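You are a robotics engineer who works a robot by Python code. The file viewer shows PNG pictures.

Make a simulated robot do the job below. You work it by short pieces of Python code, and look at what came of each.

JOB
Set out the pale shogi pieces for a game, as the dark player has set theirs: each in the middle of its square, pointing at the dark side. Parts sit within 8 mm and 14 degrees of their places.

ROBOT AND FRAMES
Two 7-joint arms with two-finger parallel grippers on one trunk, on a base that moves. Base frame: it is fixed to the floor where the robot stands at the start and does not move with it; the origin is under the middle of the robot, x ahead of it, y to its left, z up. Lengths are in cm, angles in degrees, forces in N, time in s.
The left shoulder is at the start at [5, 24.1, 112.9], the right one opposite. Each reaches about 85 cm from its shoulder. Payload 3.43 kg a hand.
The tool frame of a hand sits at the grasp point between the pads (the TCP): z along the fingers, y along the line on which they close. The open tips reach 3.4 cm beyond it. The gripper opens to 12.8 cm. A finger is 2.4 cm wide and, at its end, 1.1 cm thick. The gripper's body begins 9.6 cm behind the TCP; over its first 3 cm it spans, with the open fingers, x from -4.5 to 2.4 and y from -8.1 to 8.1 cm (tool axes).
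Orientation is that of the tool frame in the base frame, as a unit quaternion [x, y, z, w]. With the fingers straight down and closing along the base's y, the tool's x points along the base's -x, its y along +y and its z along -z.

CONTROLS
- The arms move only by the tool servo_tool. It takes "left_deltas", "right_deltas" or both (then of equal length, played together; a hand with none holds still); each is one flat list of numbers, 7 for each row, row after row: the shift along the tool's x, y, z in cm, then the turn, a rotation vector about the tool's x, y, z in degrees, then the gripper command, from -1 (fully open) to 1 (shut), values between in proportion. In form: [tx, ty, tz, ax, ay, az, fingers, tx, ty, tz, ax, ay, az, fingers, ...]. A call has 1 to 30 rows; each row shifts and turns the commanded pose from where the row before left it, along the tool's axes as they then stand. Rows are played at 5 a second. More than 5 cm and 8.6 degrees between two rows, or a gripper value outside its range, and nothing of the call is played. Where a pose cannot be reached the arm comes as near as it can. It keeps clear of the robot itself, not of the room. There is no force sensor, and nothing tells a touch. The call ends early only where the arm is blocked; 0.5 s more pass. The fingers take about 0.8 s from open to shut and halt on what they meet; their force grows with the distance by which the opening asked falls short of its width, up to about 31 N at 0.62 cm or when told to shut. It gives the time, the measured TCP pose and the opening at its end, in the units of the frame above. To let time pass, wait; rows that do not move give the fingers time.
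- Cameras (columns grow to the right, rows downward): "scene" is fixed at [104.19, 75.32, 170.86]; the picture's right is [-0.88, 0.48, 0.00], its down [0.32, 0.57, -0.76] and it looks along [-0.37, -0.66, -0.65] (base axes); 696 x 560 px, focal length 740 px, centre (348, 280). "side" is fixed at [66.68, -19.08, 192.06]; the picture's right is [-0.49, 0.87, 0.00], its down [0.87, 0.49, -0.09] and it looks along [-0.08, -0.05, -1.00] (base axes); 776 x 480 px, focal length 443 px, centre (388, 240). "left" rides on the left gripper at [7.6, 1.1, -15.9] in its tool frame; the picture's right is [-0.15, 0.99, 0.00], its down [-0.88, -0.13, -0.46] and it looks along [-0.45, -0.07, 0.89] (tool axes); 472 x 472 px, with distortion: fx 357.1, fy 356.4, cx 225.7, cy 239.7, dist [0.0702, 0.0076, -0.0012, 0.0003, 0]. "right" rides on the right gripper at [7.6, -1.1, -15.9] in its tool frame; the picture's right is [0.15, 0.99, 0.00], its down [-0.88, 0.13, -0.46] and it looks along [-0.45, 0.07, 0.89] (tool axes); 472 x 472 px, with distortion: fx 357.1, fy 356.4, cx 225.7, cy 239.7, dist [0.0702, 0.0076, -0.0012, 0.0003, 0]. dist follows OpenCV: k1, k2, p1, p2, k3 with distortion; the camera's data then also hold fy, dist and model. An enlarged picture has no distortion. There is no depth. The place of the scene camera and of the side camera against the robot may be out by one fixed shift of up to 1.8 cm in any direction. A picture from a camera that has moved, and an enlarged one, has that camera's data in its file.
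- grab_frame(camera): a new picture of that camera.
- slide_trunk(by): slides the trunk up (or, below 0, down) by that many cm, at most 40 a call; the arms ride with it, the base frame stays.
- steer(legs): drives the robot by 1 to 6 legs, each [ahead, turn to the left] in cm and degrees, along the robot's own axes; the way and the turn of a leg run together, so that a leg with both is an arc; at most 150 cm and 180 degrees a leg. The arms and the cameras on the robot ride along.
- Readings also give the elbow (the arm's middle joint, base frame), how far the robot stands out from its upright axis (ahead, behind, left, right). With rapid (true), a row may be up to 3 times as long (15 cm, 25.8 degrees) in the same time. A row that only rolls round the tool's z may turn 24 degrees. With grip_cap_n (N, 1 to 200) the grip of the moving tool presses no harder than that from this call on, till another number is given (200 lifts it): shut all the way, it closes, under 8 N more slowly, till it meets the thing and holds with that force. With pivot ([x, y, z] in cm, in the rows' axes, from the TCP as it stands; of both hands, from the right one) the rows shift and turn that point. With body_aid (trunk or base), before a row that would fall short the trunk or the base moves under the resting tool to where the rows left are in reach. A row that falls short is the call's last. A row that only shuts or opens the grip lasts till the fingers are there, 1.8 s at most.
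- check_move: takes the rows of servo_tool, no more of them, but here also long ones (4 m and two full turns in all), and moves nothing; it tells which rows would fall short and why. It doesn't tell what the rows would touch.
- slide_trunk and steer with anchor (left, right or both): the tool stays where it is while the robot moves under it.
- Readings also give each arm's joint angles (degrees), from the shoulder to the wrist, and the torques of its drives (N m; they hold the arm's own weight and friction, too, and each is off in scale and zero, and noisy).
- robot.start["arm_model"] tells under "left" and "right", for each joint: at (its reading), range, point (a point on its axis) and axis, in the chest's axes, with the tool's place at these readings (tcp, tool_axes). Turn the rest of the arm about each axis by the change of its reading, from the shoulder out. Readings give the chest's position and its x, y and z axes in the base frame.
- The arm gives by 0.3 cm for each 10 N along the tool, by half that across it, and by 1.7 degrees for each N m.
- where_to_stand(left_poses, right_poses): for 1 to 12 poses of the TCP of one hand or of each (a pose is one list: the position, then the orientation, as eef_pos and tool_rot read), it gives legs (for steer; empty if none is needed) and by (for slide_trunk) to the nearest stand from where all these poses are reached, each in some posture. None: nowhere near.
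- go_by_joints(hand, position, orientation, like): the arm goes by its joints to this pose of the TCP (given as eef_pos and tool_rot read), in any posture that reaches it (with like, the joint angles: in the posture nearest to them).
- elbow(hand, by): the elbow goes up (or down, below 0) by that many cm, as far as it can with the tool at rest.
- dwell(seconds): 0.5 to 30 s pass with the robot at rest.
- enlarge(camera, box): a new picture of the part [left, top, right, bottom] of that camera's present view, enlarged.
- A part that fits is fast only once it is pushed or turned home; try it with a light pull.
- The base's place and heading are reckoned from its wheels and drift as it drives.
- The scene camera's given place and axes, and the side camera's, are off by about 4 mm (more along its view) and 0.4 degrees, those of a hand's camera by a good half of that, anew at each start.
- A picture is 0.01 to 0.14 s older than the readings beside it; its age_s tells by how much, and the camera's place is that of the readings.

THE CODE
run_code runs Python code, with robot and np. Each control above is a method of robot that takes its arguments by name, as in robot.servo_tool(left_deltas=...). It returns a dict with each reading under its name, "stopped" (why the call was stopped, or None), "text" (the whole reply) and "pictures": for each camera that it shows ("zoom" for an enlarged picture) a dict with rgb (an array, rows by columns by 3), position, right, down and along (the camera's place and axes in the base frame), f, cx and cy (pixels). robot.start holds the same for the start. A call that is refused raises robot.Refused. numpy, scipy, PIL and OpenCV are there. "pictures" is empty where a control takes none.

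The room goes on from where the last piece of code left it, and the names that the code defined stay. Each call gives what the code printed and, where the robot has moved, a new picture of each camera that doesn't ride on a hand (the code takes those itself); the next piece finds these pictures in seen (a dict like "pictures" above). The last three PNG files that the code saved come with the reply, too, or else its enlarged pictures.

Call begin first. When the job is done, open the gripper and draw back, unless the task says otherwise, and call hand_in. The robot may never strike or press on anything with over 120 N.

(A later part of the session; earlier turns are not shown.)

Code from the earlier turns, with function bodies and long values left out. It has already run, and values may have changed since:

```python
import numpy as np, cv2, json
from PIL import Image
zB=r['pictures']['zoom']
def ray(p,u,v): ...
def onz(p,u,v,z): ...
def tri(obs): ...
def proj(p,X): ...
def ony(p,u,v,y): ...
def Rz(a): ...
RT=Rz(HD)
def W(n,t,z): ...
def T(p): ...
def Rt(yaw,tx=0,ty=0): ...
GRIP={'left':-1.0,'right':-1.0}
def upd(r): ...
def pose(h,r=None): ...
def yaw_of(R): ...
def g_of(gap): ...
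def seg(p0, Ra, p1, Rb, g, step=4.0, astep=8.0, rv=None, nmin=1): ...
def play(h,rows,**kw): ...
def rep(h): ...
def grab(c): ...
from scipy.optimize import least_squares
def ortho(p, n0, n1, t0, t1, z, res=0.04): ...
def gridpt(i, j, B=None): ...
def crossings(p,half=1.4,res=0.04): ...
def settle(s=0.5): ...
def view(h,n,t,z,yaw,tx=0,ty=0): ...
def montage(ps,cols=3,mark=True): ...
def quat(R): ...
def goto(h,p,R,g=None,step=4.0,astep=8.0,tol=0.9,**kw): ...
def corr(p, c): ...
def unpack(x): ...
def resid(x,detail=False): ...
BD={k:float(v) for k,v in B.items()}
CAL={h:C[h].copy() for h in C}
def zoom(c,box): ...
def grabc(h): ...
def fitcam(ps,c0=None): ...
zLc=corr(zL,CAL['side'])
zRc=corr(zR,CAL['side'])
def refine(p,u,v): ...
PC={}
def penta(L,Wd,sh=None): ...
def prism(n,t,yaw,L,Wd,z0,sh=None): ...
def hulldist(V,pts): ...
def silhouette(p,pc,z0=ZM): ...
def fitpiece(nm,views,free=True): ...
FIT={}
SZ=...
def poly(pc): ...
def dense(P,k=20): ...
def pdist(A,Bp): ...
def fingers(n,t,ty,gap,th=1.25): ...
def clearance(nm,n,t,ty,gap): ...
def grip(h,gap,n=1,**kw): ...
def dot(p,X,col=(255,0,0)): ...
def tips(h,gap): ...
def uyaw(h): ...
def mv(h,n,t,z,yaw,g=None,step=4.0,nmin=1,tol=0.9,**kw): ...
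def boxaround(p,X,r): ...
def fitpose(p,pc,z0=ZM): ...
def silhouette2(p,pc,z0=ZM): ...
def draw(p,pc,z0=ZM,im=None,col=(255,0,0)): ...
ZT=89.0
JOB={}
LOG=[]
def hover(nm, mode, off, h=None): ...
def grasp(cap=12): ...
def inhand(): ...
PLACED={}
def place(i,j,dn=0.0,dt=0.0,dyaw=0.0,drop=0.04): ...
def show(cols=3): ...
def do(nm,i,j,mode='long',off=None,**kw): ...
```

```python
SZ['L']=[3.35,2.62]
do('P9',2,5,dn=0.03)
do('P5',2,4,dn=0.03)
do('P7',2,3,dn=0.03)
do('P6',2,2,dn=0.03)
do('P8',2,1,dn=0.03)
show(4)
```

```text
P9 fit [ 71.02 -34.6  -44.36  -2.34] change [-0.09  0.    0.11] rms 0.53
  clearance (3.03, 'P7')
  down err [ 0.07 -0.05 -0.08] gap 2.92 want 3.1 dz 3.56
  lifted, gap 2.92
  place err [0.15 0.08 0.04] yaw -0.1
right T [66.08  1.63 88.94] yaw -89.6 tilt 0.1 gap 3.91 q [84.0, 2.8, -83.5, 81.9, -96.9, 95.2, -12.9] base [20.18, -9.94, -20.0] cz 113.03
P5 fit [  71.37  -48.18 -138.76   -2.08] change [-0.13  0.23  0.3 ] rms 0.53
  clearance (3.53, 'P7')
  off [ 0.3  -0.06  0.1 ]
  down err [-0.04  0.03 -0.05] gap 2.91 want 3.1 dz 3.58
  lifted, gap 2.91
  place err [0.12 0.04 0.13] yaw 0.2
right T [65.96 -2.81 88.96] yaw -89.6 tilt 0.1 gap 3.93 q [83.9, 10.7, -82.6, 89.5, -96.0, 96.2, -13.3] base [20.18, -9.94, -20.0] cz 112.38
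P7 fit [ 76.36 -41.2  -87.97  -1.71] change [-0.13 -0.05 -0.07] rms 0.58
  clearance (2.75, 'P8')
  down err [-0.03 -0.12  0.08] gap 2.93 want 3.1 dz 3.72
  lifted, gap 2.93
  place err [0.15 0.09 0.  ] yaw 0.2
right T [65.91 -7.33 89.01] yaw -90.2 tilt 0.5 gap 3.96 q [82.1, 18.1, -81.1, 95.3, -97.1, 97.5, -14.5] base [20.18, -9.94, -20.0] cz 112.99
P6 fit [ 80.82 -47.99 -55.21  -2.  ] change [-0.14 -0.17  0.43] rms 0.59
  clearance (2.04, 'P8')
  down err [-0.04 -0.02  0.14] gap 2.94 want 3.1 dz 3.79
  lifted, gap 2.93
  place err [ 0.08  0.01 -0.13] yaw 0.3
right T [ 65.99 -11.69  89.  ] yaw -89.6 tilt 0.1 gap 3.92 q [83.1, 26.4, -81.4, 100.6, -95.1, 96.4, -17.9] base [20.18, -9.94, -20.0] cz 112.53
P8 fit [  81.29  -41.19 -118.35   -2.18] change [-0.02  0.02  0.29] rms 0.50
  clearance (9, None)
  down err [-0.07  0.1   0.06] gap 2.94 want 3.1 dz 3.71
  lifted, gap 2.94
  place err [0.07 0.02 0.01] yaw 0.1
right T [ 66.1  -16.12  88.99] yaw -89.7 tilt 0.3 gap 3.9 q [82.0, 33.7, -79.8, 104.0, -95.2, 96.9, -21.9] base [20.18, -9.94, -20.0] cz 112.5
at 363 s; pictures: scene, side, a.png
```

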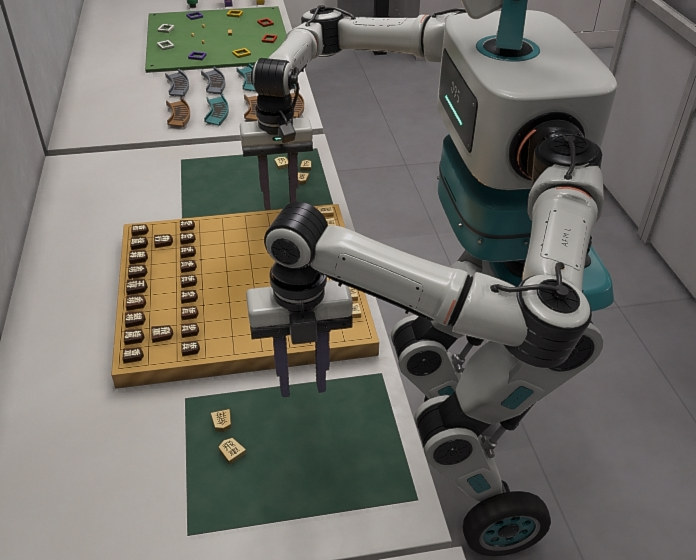

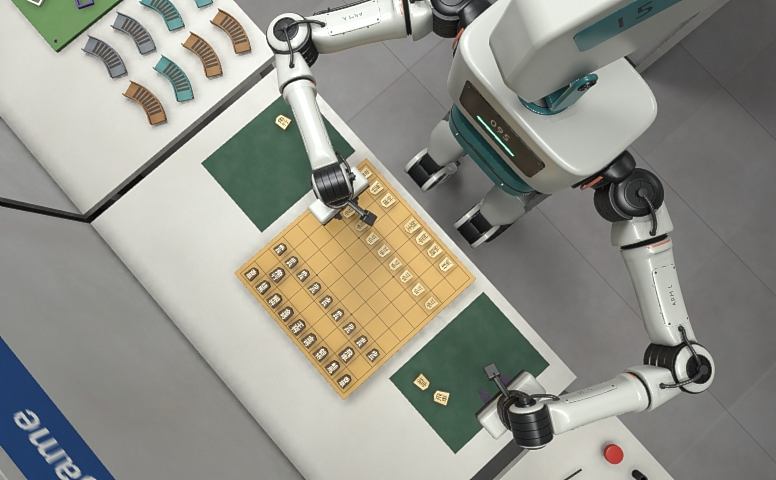

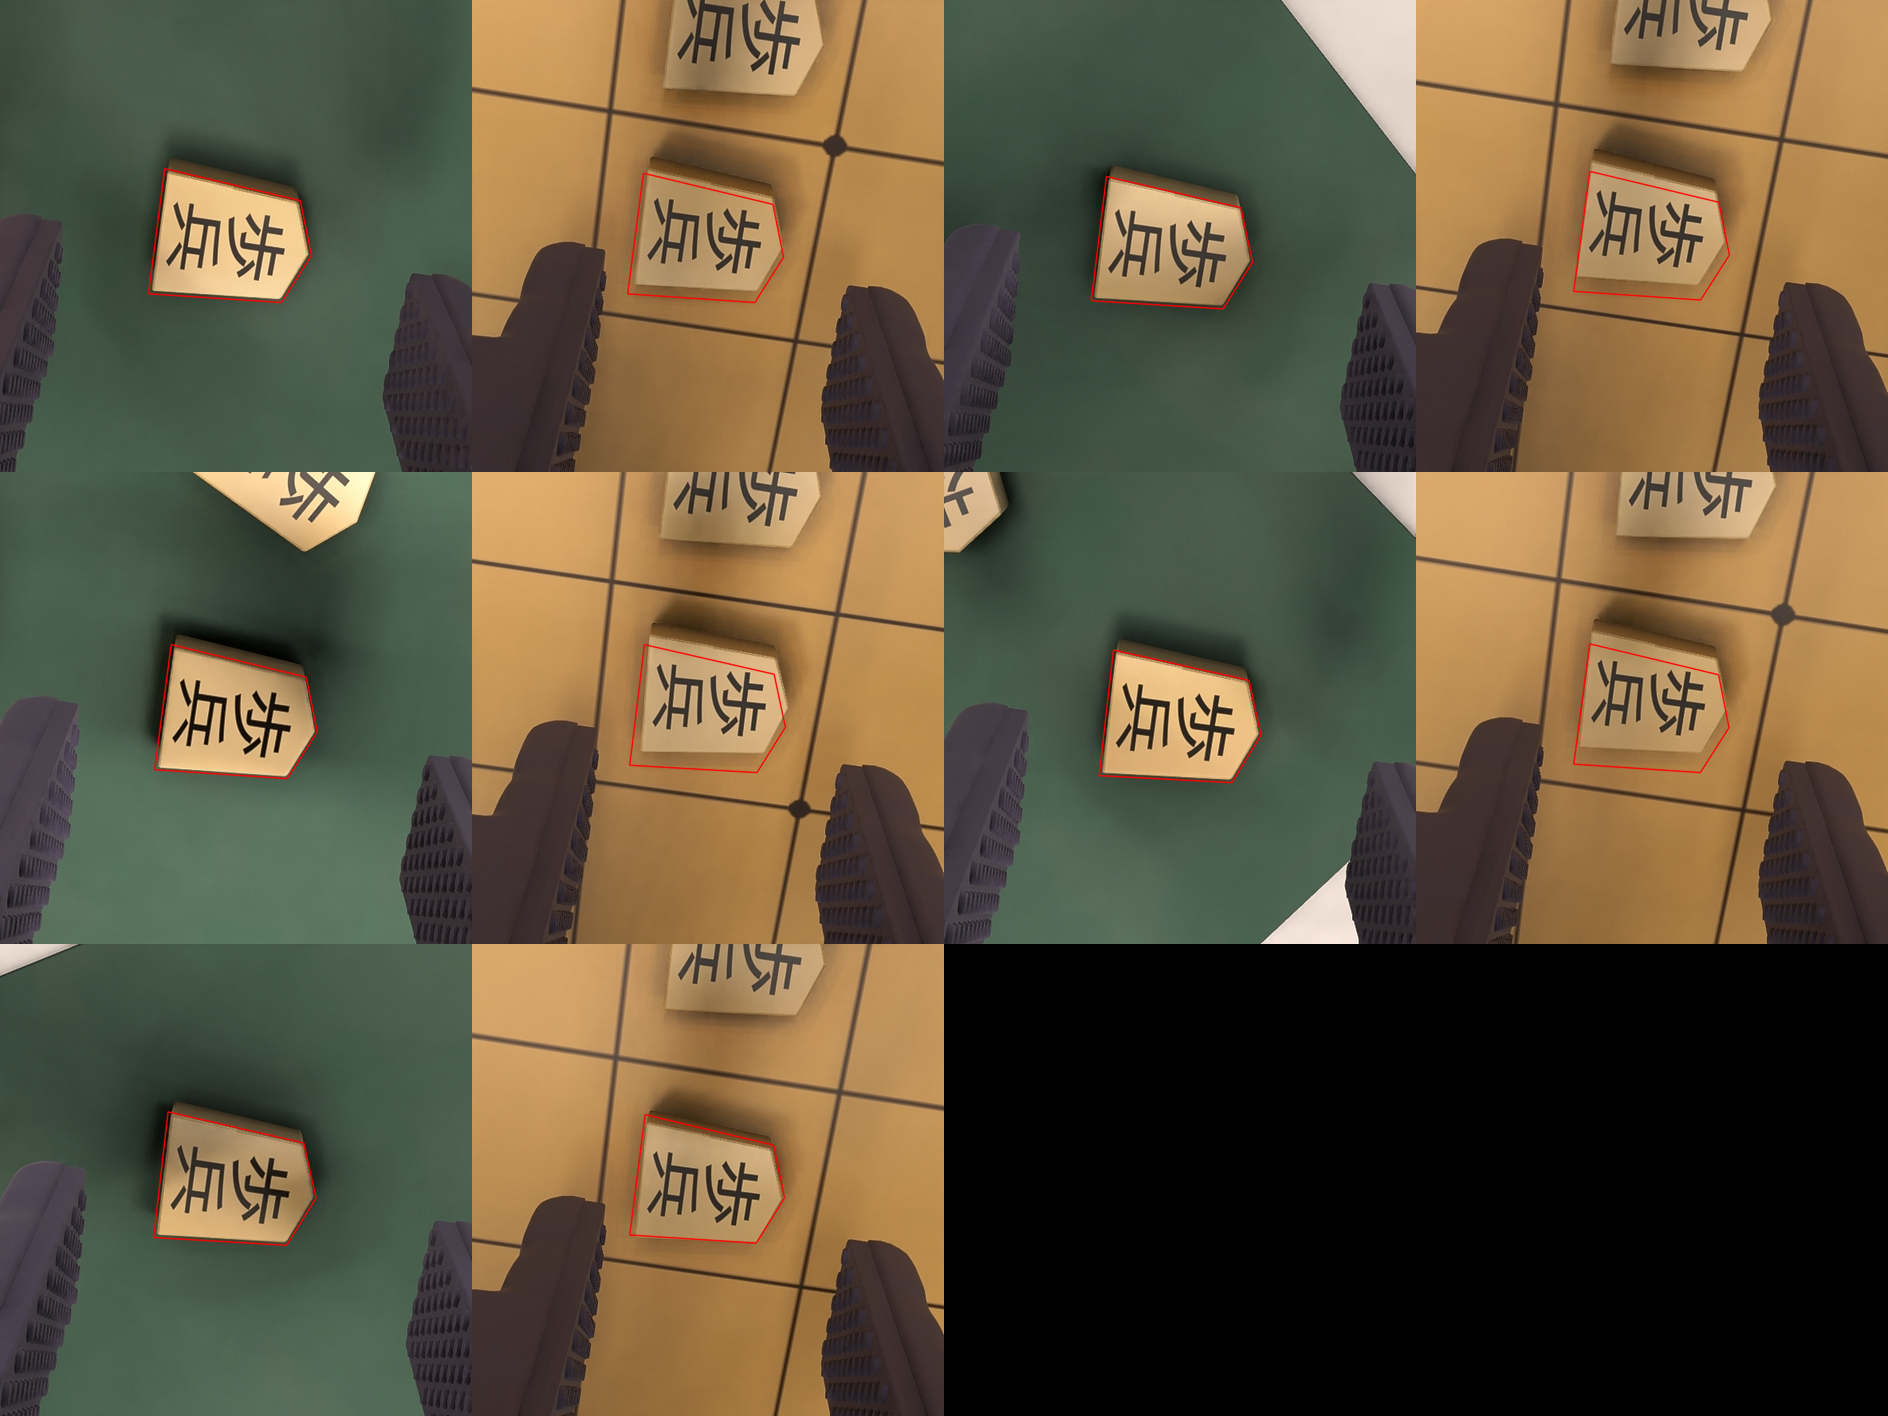

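```python
mv('left',70,43,96,170); rep('left')
def chk(h,wps):
    p0,Ra=pose(h); y0=uyaw(h); rows=[]
    for n,t,z,y in wps:
        p=W(n,t,z); rows+=seg(p0,Ra,p,Rt(y),GRIP[h],step=14,astep=25,rv=np.array([0,0,y-y0])); p0=p;Ra=Rz(y-y0)@Ra;y0=y
    print(robot.check_move(**{h+'_deltas':[float(x) for r_ in rows for x in r_]})['text'])
c=gridpt(.5,8.5); chk('right',[(59,-39,89,-18),(c[0],c[1],89,-90),(c[0],c[1],83.2,-90)])
c=gridpt(1.5,7.5); chk('right',[(63,-46.7,89,-75),(c[0],c[1],89,0),(c[0],c[1],83.2,0)])
chk('right',[(63,-46.7,89,-255),(c[0],c[1],89,-180),(c[0],c[1],83.2,-180)])
```

```text
left T [69.97 42.95 95.98] yaw 170.1 tilt 0.3 gap 3.93 q [84.5, 67.8, -69.8, 83.2, -93.7, 104.6, 5.6] base [20.18, -9.94, -20.0] cz 112.5
right hand would fall short: row 7, 8 (row 7: the arm would meet the robot's body; short by 1.2 cm and 2.0 degrees; no clear posture reaches the last pose from here; it does with the tool turned by [13.0, 7.0, 0.0] degrees about the base axes; with body_aid the robot looks for a place from which the rows are in reach)
every row is in reach
every row is in reach
at 366 s; pictures: scene, side
```

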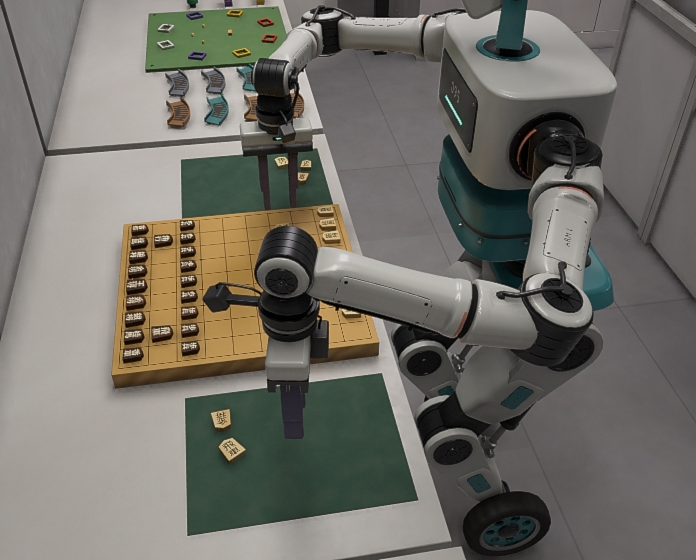

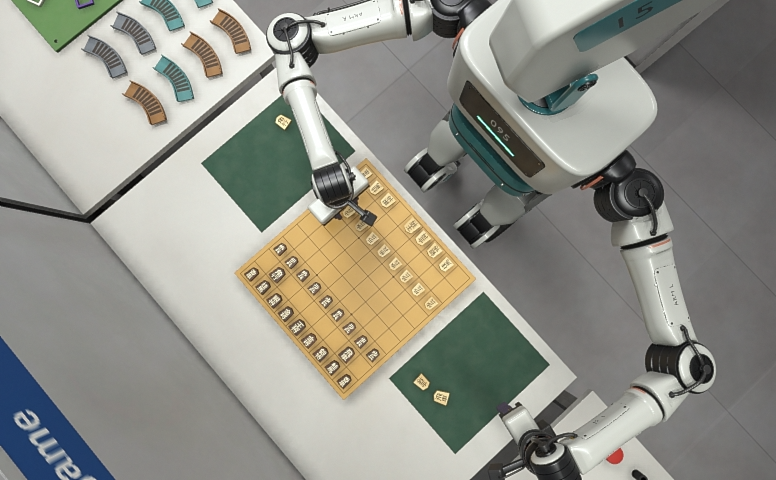

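```python
hover('L1','side',-180); grasp(); place(4,4,dn=0.05); rep('right')
do('P4',2,0,dn=0.0,dt=-0.1)
hover('B','side',-180); grasp(); settle(.5); LOG.append(inhand()); rep('right')
show()
```

```text
L1 fit [ 59.03 -38.98  71.76  -1.31] change [ 0.08  0.01 -0.06] rms 0.42
  clearance (3.09, 'P4')
  down err [-0.2  -0.1   0.05] gap 2.42 want 2.62 dz 3.69
  lifted, gap 2.42
  place err [-0.23 -0.07 -0.09] yaw 0.1
right T [75.49 -2.82 88.97] yaw -179.8 tilt 0.1 gap 3.41 q [82.2, 2.3, -77.7, 62.0, -102.4, 96.7, 57.1] base [20.18, -9.94, -20.0] cz 113.36
P4 fit [  57.32  -44.38 -103.11   -2.47] change [ 0.09  0.17 -0.01] rms 0.56
  clearance (3.16, 'B')
  down err [0.   0.03 0.05] gap 2.92 want 3.1 dz 3.64
  lifted, gap 2.92
  place err [ 0.07  0.05 -0.08] yaw 0.0
right T [ 66.12 -20.45  89.06] yaw -89.8 tilt 0.1 gap 3.9 q [77.0, 39.9, -73.8, 106.0, -97.5, 100.3, -27.0] base [20.18, -9.94, -20.0] cz 112.66
B fit [ 62.87 -46.58 -75.49  -1.37] change [ 0.05  0.15 -0.24] rms 1.03
  clearance (9, None)
  down err [ 0.14  0.05 -0.01] gap 2.94 want 3.15 dz 3.65
  lifted, gap 2.94
right T [ 63.   -46.43  89.25] yaw 105.0 tilt 0.3 gap 2.94 q [64.7, 76.3, -61.1, 103.5, -95.0, 95.5, 99.5] base [20.18, -9.94, -20.0] cz 113.13
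at 412 s; pictures: scene, side, a.png
```

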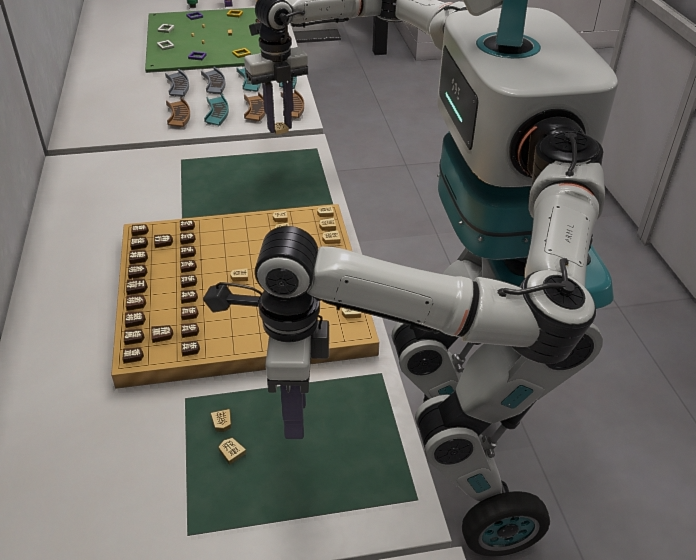

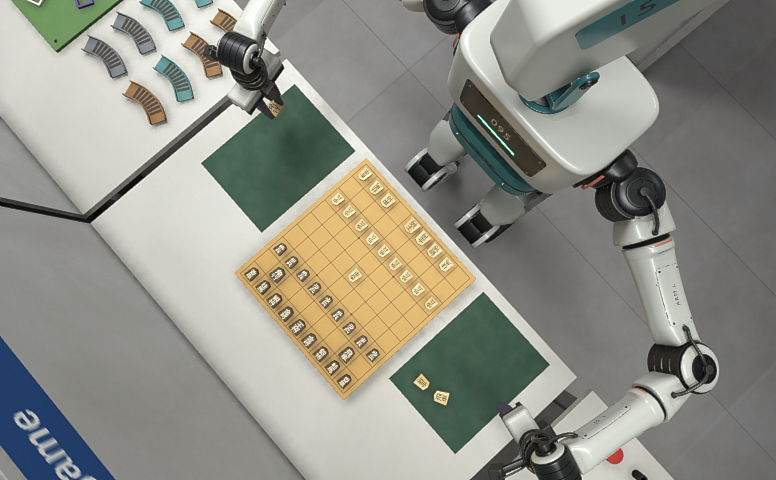

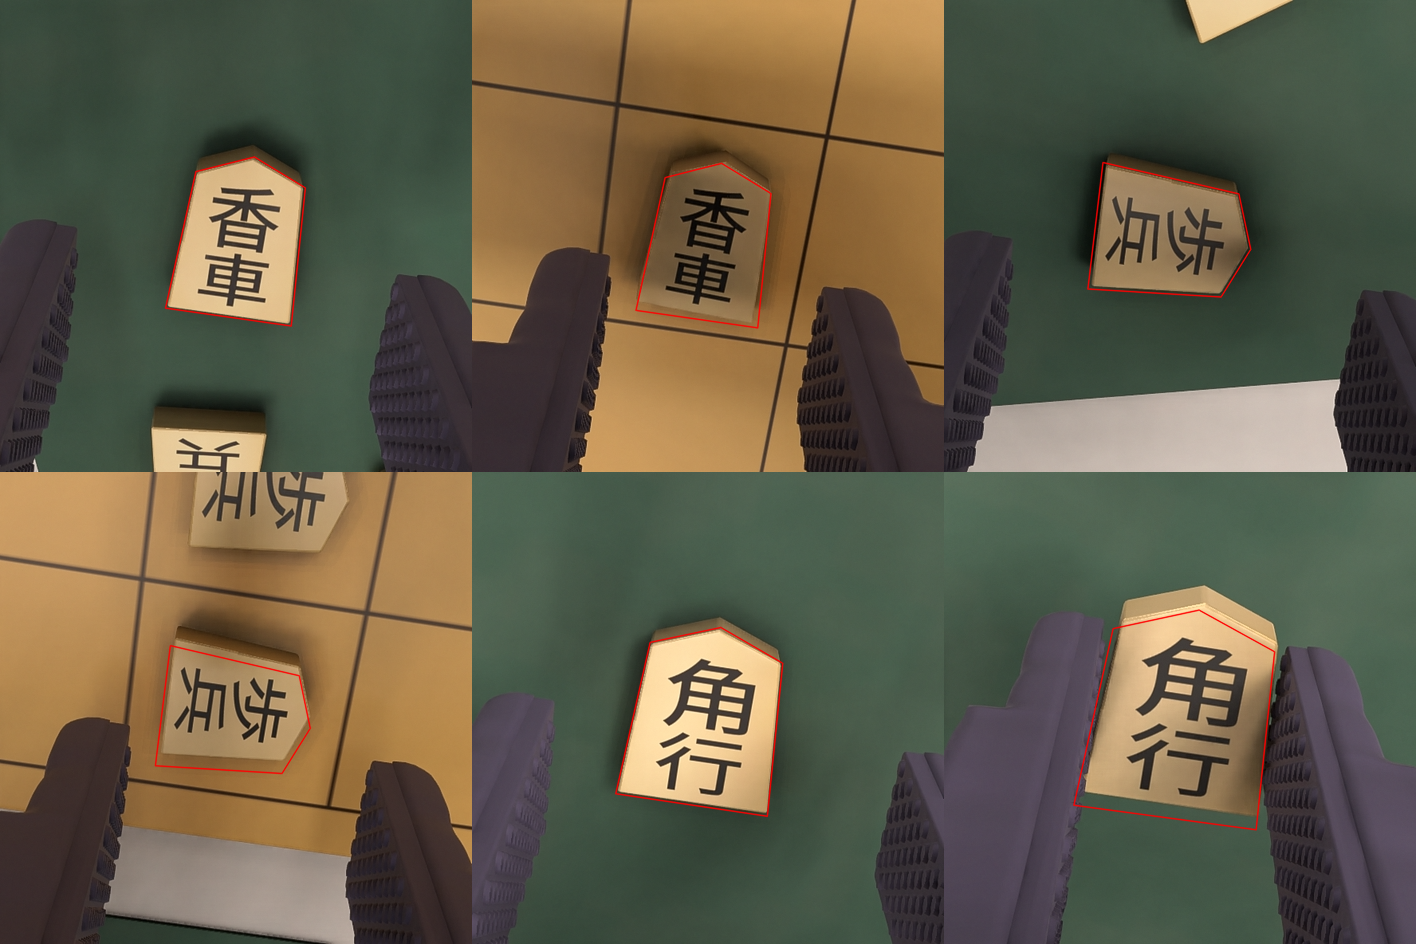

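```python
place(1,7,dn=-0.05); rep('right')
mv('right',66,-25,94,-180); mv('right',70,-48,96,-170); rep('right')
# left hand over the lance on the board
pc=PLACED.pop((4,4)); pc['h']='left'; PC['L1']=pc
mv('left',70,20,92,120); mv('left',pc['n'],pc['t'],ZT,90,g=g_of(6.0)); mv('left',pc['n'],pc['t'],87.8,90); settle(.6); rep('left')
p=grabc('left'); z=zoom('left',boxaround(p,W(pc['n'],pc['t'],80),70)); LOG.append(draw(z,pc,BD['z'])); ZL1=z
show(2)
```

```text
place err [0.18 0.14 0.07] yaw -0.1
right T [61.39 10.39 88.96] yaw 180.0 tilt 0.1 gap 3.89 q [82.6, -12.2, -82.5, 74.4, -99.6, 96.7, 84.7] base [20.18, -9.94, -20.0] cz 112.82
right T [ 69.7  -47.99  96.29] yaw -170.2 tilt 0.4 gap 3.89 q [85.6, 64.7, -71.5, 83.3, -93.3, 104.3, 7.3] base [20.18, -9.94, -20.0] cz 113.07
left T [75.42 -2.88 87.81] yaw 90.2 tilt 0.1 gap 6.02 q [82.3, 6.2, -80.2, 65.9, -100.8, 94.8, -30.4] base [20.18, -9.94, -20.0] cz 113.07
at 430 s; pictures: scene, side, a.png
```

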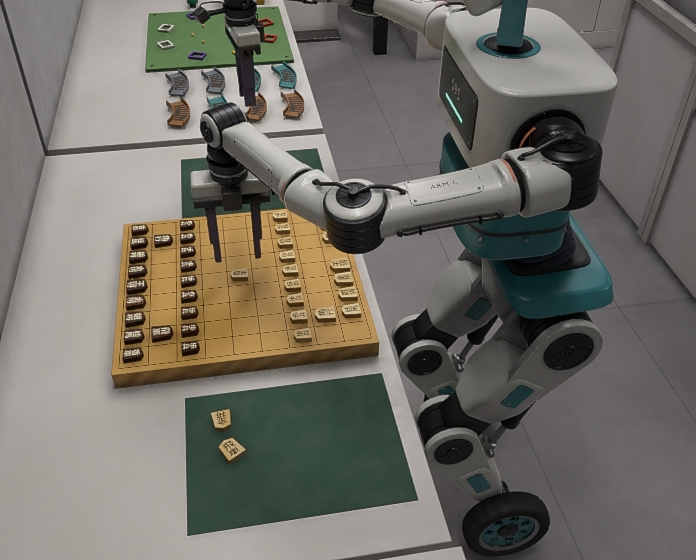

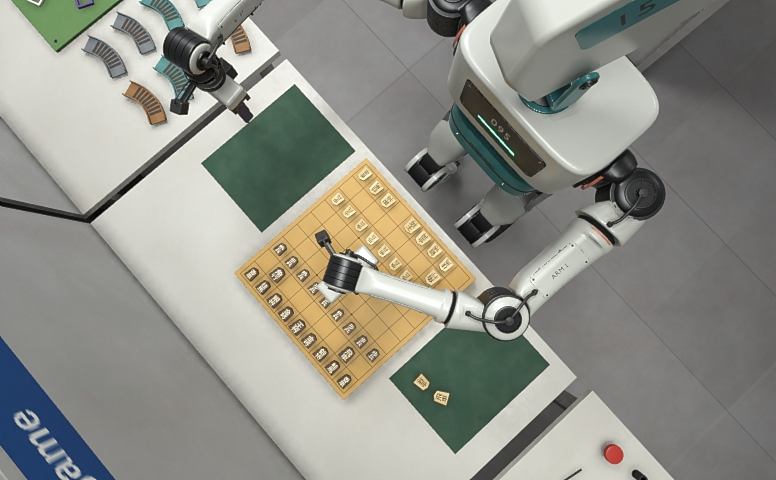

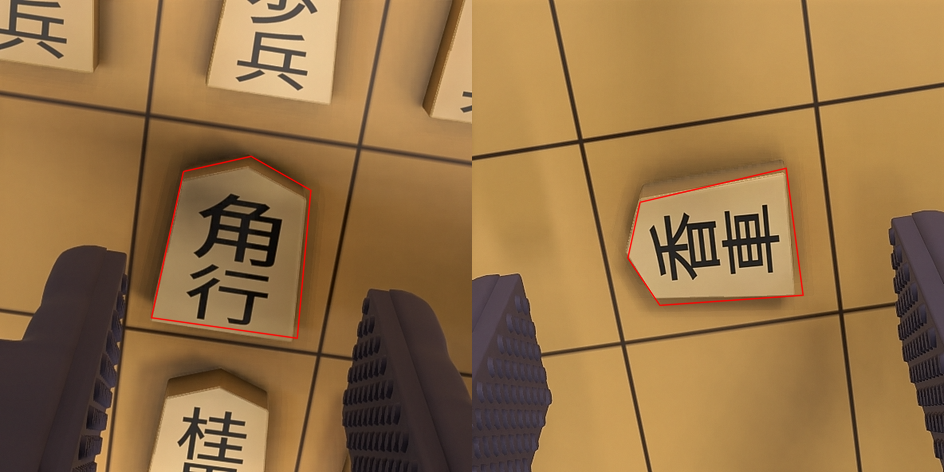

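```python
PC['L1'].update(n=pc['n']+0.06,t=pc['t']-0.04,yaw=-1.0)
JOB.clear(); JOB.update(nm='L1',h='left',mode='long',off=90,w=SZ['L'][0])
ZM,ZG=BD['z'],BD['z']+3.65
try: grasp()
finally: ZM,ZG=76.2,76.2+3.65
place(0,8,dn=0.05); rep('left')
hover('R','side',180); grasp(); settle(.5); LOG.append(inhand()); rep('left')
c=gridpt(1.5,1.5); chk('left',[(c[0],c[1],89,180),(c[0],c[1],83.2,180)])
show()
```

```text
down err [-0.07 -0.   -0.01] gap 3.23 want 3.35 dz 3.59
  lifted, gap 3.23
  place err [0.02 0.09 0.01] yaw 0.3
left T [56.46 14.89 88.89] yaw 90.4 tilt 0.3 gap 4.2 q [75.5, 51.0, -75.1, 129.9, -94.9, 98.3, -11.3] base [20.18, -9.94, -20.0] cz 113.07
R fit [ 79.37  34.18 -58.23  -2.2 ] change [-0.05 -0.08  0.1 ] rms 1.00
  clearance (2.45, 'G2')
  down err [ 0.08 -0.27  0.09] gap 2.87 want 3.15 dz 3.73
  lifted, gap 2.86
left T [79.36 34.03 88.83] yaw 121.7 tilt 0.3 gap 2.86 q [79.8, 46.3, -72.6, 65.8, -100.7, 96.0, -39.6] base [20.18, -9.94, -20.0] cz 113.07
every row is in reach
at 452 s; pictures: scene, side, a.png
```

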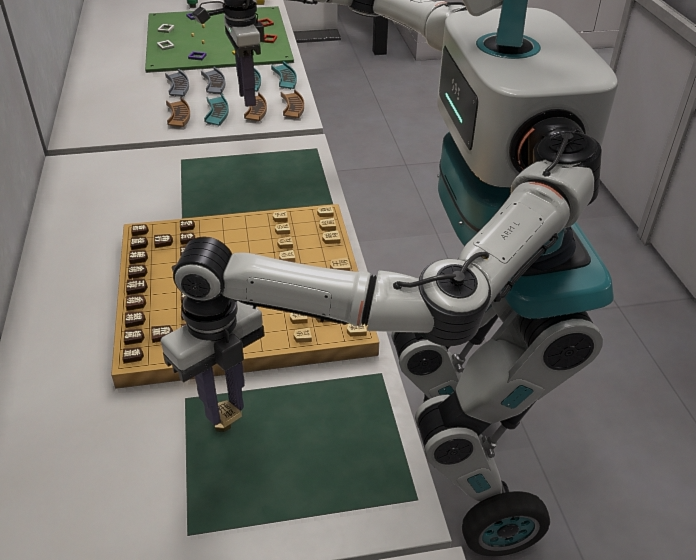

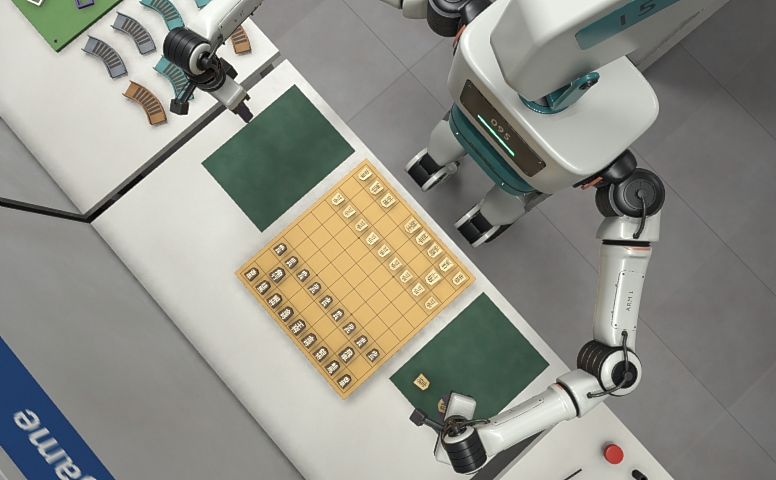

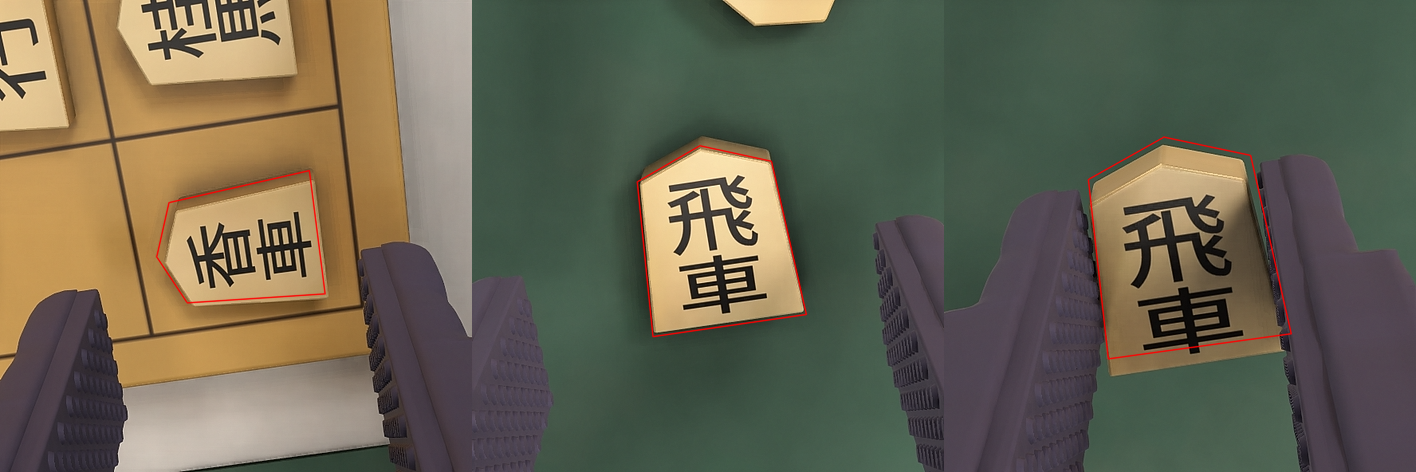

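```python
place(1,1,dn=0.3); rep('left')
do('G2',0,3,dn=0.08)
mv('left',66,20,94,120); mv('left',68,42,98,150); rep('left')
show()
zf=zoom('side',[290,150,485,330]); Image.fromarray(zf['rgb']).save('b.png')
```

```text
place err [-0.09  0.    0.08] yaw -0.3
left T [ 61.73 -15.98  88.96] yaw 179.9 tilt 0.3 gap 3.88 q [81.7, -9.5, -82.2, 76.7, -100.2, 97.3, 85.8] base [20.18, -9.94, -20.0] cz 113.41
G2 fit [80.47 28.68 95.5  -1.08] change [-0.04  0.1  -0.17] rms 0.47
  clearance (9, None)
  down err [-0.02  0.13 -0.03] gap 3.36 want 3.55 dz 3.60
  lifted, gap 3.36
  place err [ 0.08  0.19 -0.12] yaw 0.0
left T [56.47 -7.13 89.15] yaw 89.9 tilt 0.4 gap 4.38 q [81.5, 7.2, -83.4, 104.4, -96.8, 97.7, 7.0] base [20.18, -9.94, -20.0] cz 113.41
left T [67.95 41.98 97.9 ] yaw 150.0 tilt 0.3 gap 4.38 q [84.7, 70.9, -69.3, 90.0, -92.0, 105.6, -10.7] base [20.18, -9.94, -20.0] cz 113.9
at 483 s; pictures: scene, side, a.png, b.png
```

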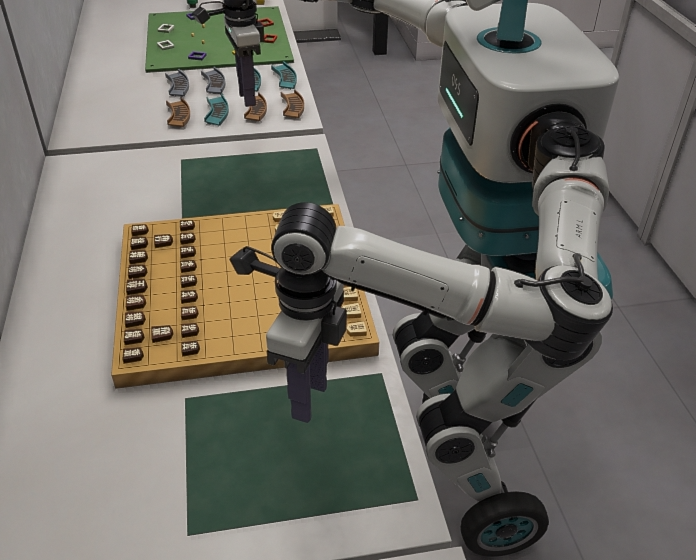

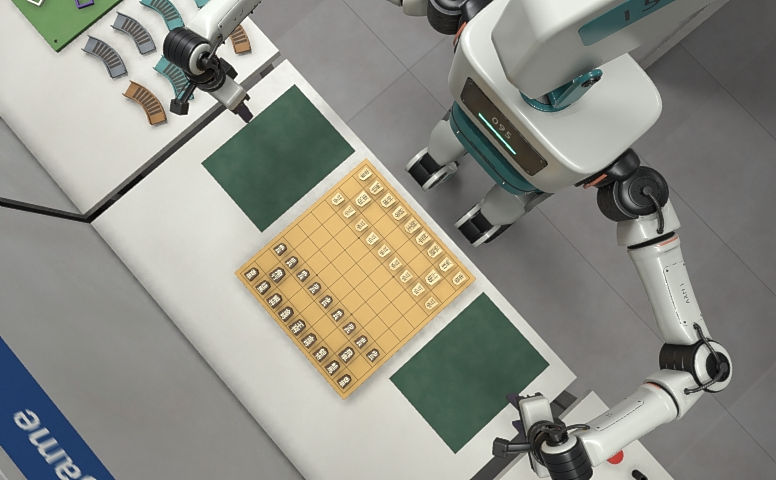

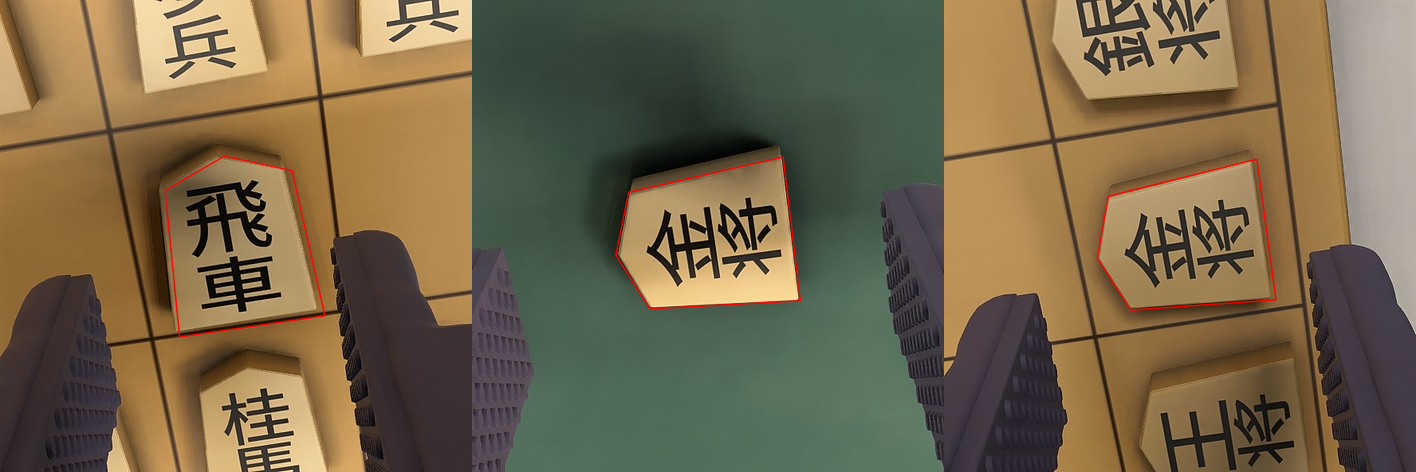

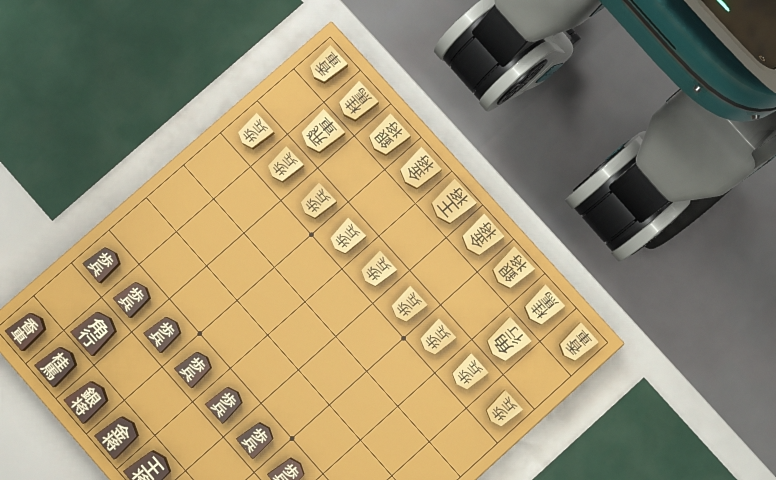

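```python
ZS=[zoom('side',b) for b in([320,155,430,255],[375,220,485,320])]
def patch(p,n,t,yaw,z,hf=1.6,res=0.04):
    g=np.arange(-hf,hf+1e-6,res); A,Bq=np.meshgrid(-g,-g,indexing='ij')
    P=np.stack([A.ravel(),Bq.ravel(),0*A.ravel()],1)@Rz(yaw).T+[n,t,z]
    uv=proj(p,P@RT.T).astype(np.float32).reshape(len(g),len(g),2)
    im=cv2.remap(p['rgb'].astype(np.float32).mean(2),uv[...,0],uv[...,1],cv2.INTER_LINEAR)
    return cv2.GaussianBlur(im,(0,0),1.5)
from scipy.optimize import minimize
src={'K':'K','G':'G1','S':'S1','N':'N1','R':'R','B':'B','L':'L2','P':'P2'}
TM={}
for k,nm in src.items():
    z=zLc if nm in('K','G1','S1','N1','R','P2') else zRc
    pc=dict(kind=k,n=FIT[nm][0],t=FIT[nm][1],yaw=FIT[nm][2]); pts=silhouette(z,pc)
    f=lambda x:hulldist(proj(z,prism(x[0],x[1],x[2],*SZ[k],76.2)@RT.T),pts)-x[3]
    x=least_squares(f,[pc['n'],pc['t'],pc['yaw'],0]).x
    TM[k]=patch(z,x[0],x[1],x[2],77.3)[12:-8,17:-17]
def ncc(a,b): a=a-a.mean();b=b-b.mean(); return (a*b).sum()/np.sqrt((a*a).sum()*(b*b).sum())
for (i,j),pc in sorted(PLACED.items()):
    z=ZS[0 if j<=4 else 1]; k=pc['kind']
    best=max((ncc(patch(z,pc['n']+a,pc['t']+b,0,80.6)[12:-8,17:-17],TM[k]),a,b) for a in np.arange(-.45,.46,.15) for b in np.arange(-.45,.46,.15))
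    s=minimize(lambda x:-ncc(patch(z,pc['n']+x[0],pc['t']+x[1],BD['yaw']+x[2]*30,80.6)[12:-8,17:-17],TM[k]),[best[1],best[2],0.0],method='Nelder-Mead',options=dict(initial_simplex=np.array([best[1],best[2],0])+np.vstack([np.zeros(3),np.eye(3)*.08]),xatol=.005))
    print(i,j,k,'off mm %.1f %.1f |%.1f| ang %.1f ncc %.2f'%(s.x[0]*10,s.x[1]*10,10*np.hypot(*s.x[:2]),s.x[2]*30,-s.fun))
zf=zoom('side',[225,150,485,410]); zBc=corr(zB,CAL['side'])
res=0.045
a=ortho(zf,52,99,-25,19.5,80.6,res).copy()
for pc in PLACED.values():
    P=poly(pc); cv2.polylines(a,[np.round(np.c_[(19.5-P[:,1])/res,(99-P[:,0])/res]*8).astype(np.int32)],True,(255,0,0),1,cv2.LINE_AA,3)
Image.fromarray(a).save('a.png')
d0=ortho(zBc,82,98,-24,18.5,80.6).astype(float);d1=ortho(zf,82,98,-24,18.5,80.6).astype(float)
print('dark side ncc with start',ncc(d0,d1))
```

```text
0 0 L off mm -1.2 -0.9 |1.5| ang 0.0 ncc 0.98
0 1 N off mm 1.8 1.4 |2.3| ang 0.9 ncc 0.96
0 2 S off mm 1.1 1.1 |1.6| ang 0.0 ncc 0.97
0 3 G off mm 1.0 1.1 |1.5| ang 0.5 ncc 0.99
0 4 K off mm -0.9 2.0 |2.2| ang -0.5 ncc 0.99
0 5 G off mm -0.3 -0.0 |0.3| ang -0.5 ncc 0.99
0 6 S off mm -1.2 -2.0 |2.3| ang 0.5 ncc 0.99
0 7 N off mm 0.9 -0.2 |0.9| ang 0.2 ncc 0.98
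0 8 L off mm -0.1 2.7 |2.7| ang -0.2 ncc 0.97
1 1 R off mm -0.5 0.9 |1.0| ang 0.8 ncc 0.99
1 7 B off mm 0.8 1.1 |1.3| ang -0.5 ncc 0.98
2 0 P off mm 0.0 2.0 |2.0| ang 0.3 ncc 0.98
2 1 P off mm -0.0 1.0 |1.0| ang 1.2 ncc 0.92
2 2 P off mm -0.0 4.0 |4.0| ang 1.1 ncc 0.95
2 3 P off mm 1.3 3.9 |4.1| ang 2.7 ncc 0.97
2 4 P off mm 0.0 2.3 |2.3| ang -1.2 ncc 0.36
2 5 P off mm 1.1 2.7 |2.9| ang 0.8 ncc 0.98
2 6 P off mm 1.5 -0.5 |1.6| ang 0.9 ncc 0.99
2 7 P off mm 0.9 -0.2 |0.9| ang 0.1 ncc 0.99
2 8 P off mm 0.0 2.3 |2.3| ang 0.3 ncc 0.95
dark side ncc with start 0.9987956751601584
at 483 s; pictures: a.png
```

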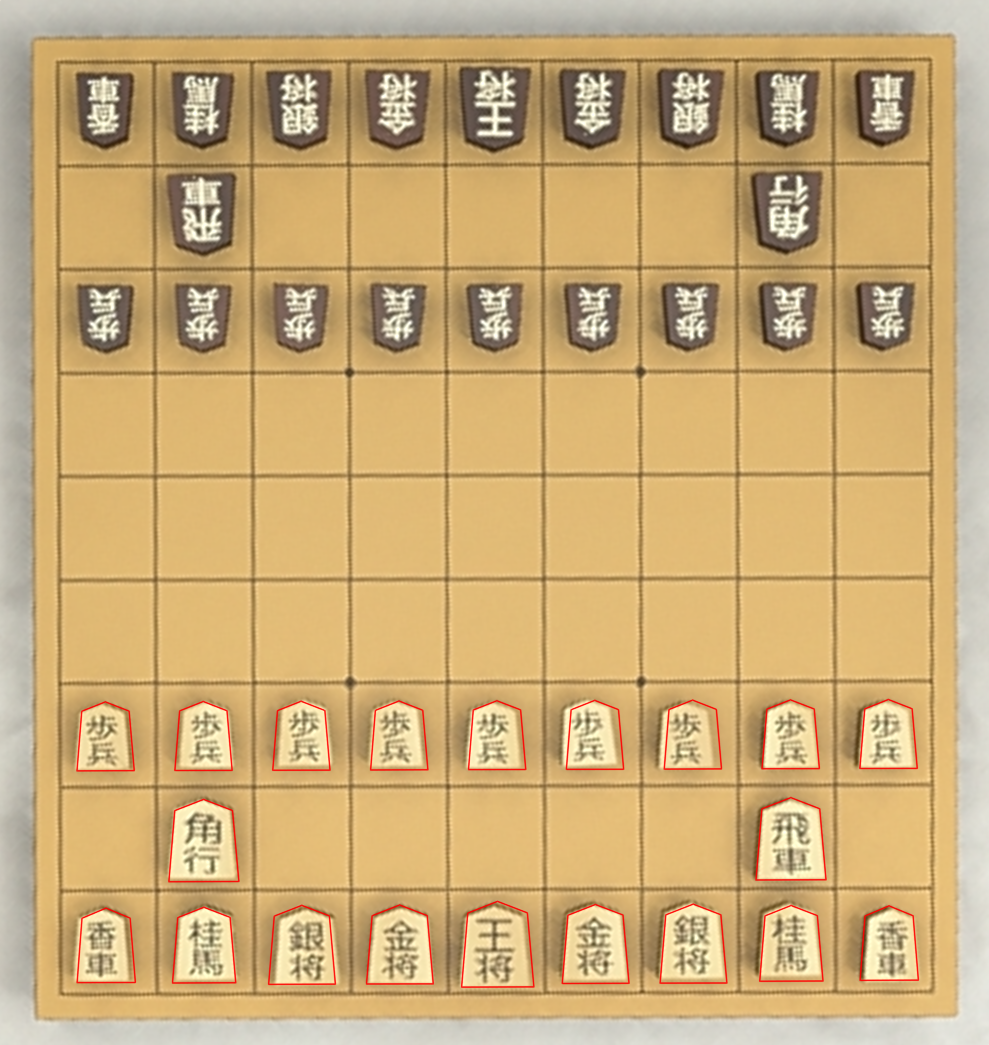

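```python
mv('left',62,38,104,120,g=-1.0); mv('right',62,-44,104,-120,g=-1.0); settle(1.0); rep('left');rep('right')
z=zoom('side',[345,210,425,290]); pc=PLACED[(2,4)]
s=minimize(lambda x:-ncc(patch(z,pc['n']+x[0],pc['t']+x[1],BD['yaw']+x[2]*30,80.6)[12:-8,17:-17],TM['P']),[0,.2,0.0],method='Nelder-Mead',options=dict(initial_simplex=np.array([0,.2,0])+np.vstack([np.zeros(3),np.eye(3)*.08])))
print('centre pawn mm',s.x[:2]*10,'ang',s.x[2]*30,'ncc',-s.fun)
Image.fromarray(ortho(zoom('side',[225,150,485,410]),52,99,-25,19.5,80.6,0.055)).save('a.png')
```

```text
left T [ 61.99  37.97 104.11] yaw 119.9 tilt 0.3 gap 12.8 q [92.6, 74.9, -66.2, 103.3, -82.5, 115.2, -29.0] base [20.18, -9.94, -20.0] cz 113.3
right T [ 62.05 -44.12 103.93] yaw -119.5 tilt 0.3 gap 12.81 q [91.1, 71.5, -64.7, 102.1, -84.0, 115.8, -29.4] base [20.18, -9.94, -20.0] cz 113.3
centre pawn mm [0.24 2.59] ang -0.39661542543688066 ncc 0.926496684551239
at 488 s; pictures: scene, side, a.png
```

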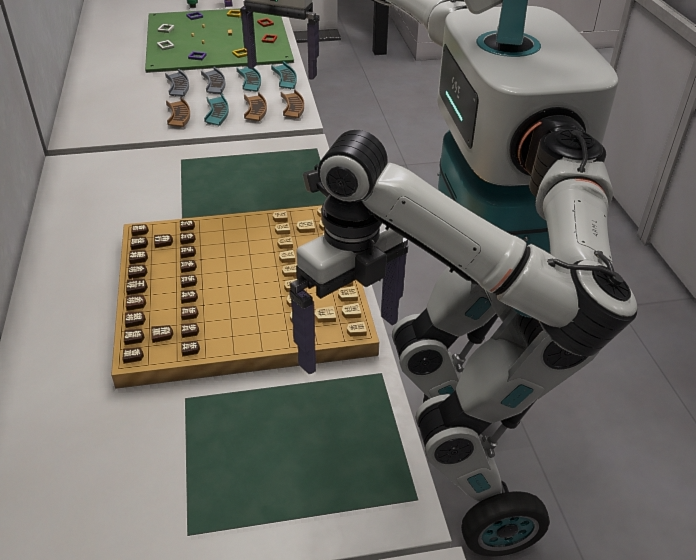

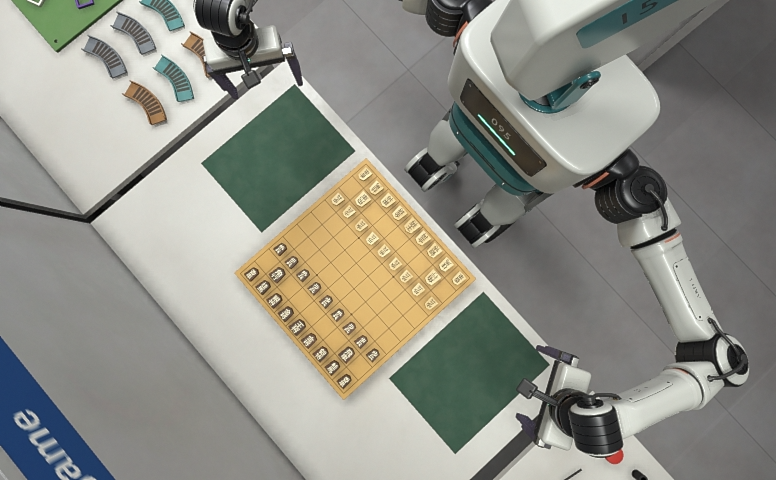

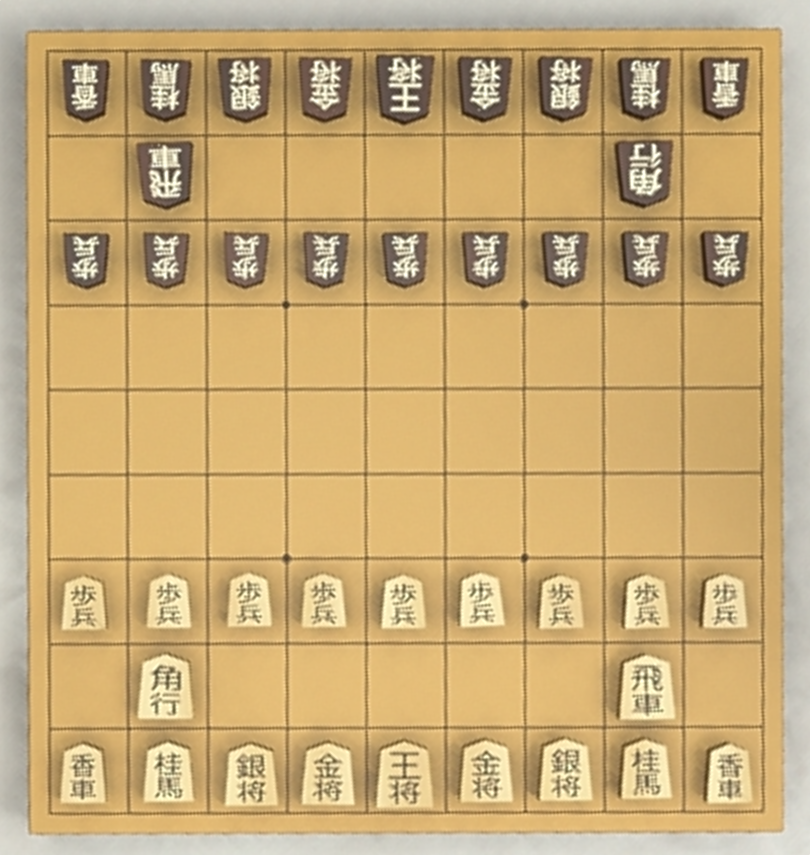

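Request:
hand_in()

```text
Handed in.
```

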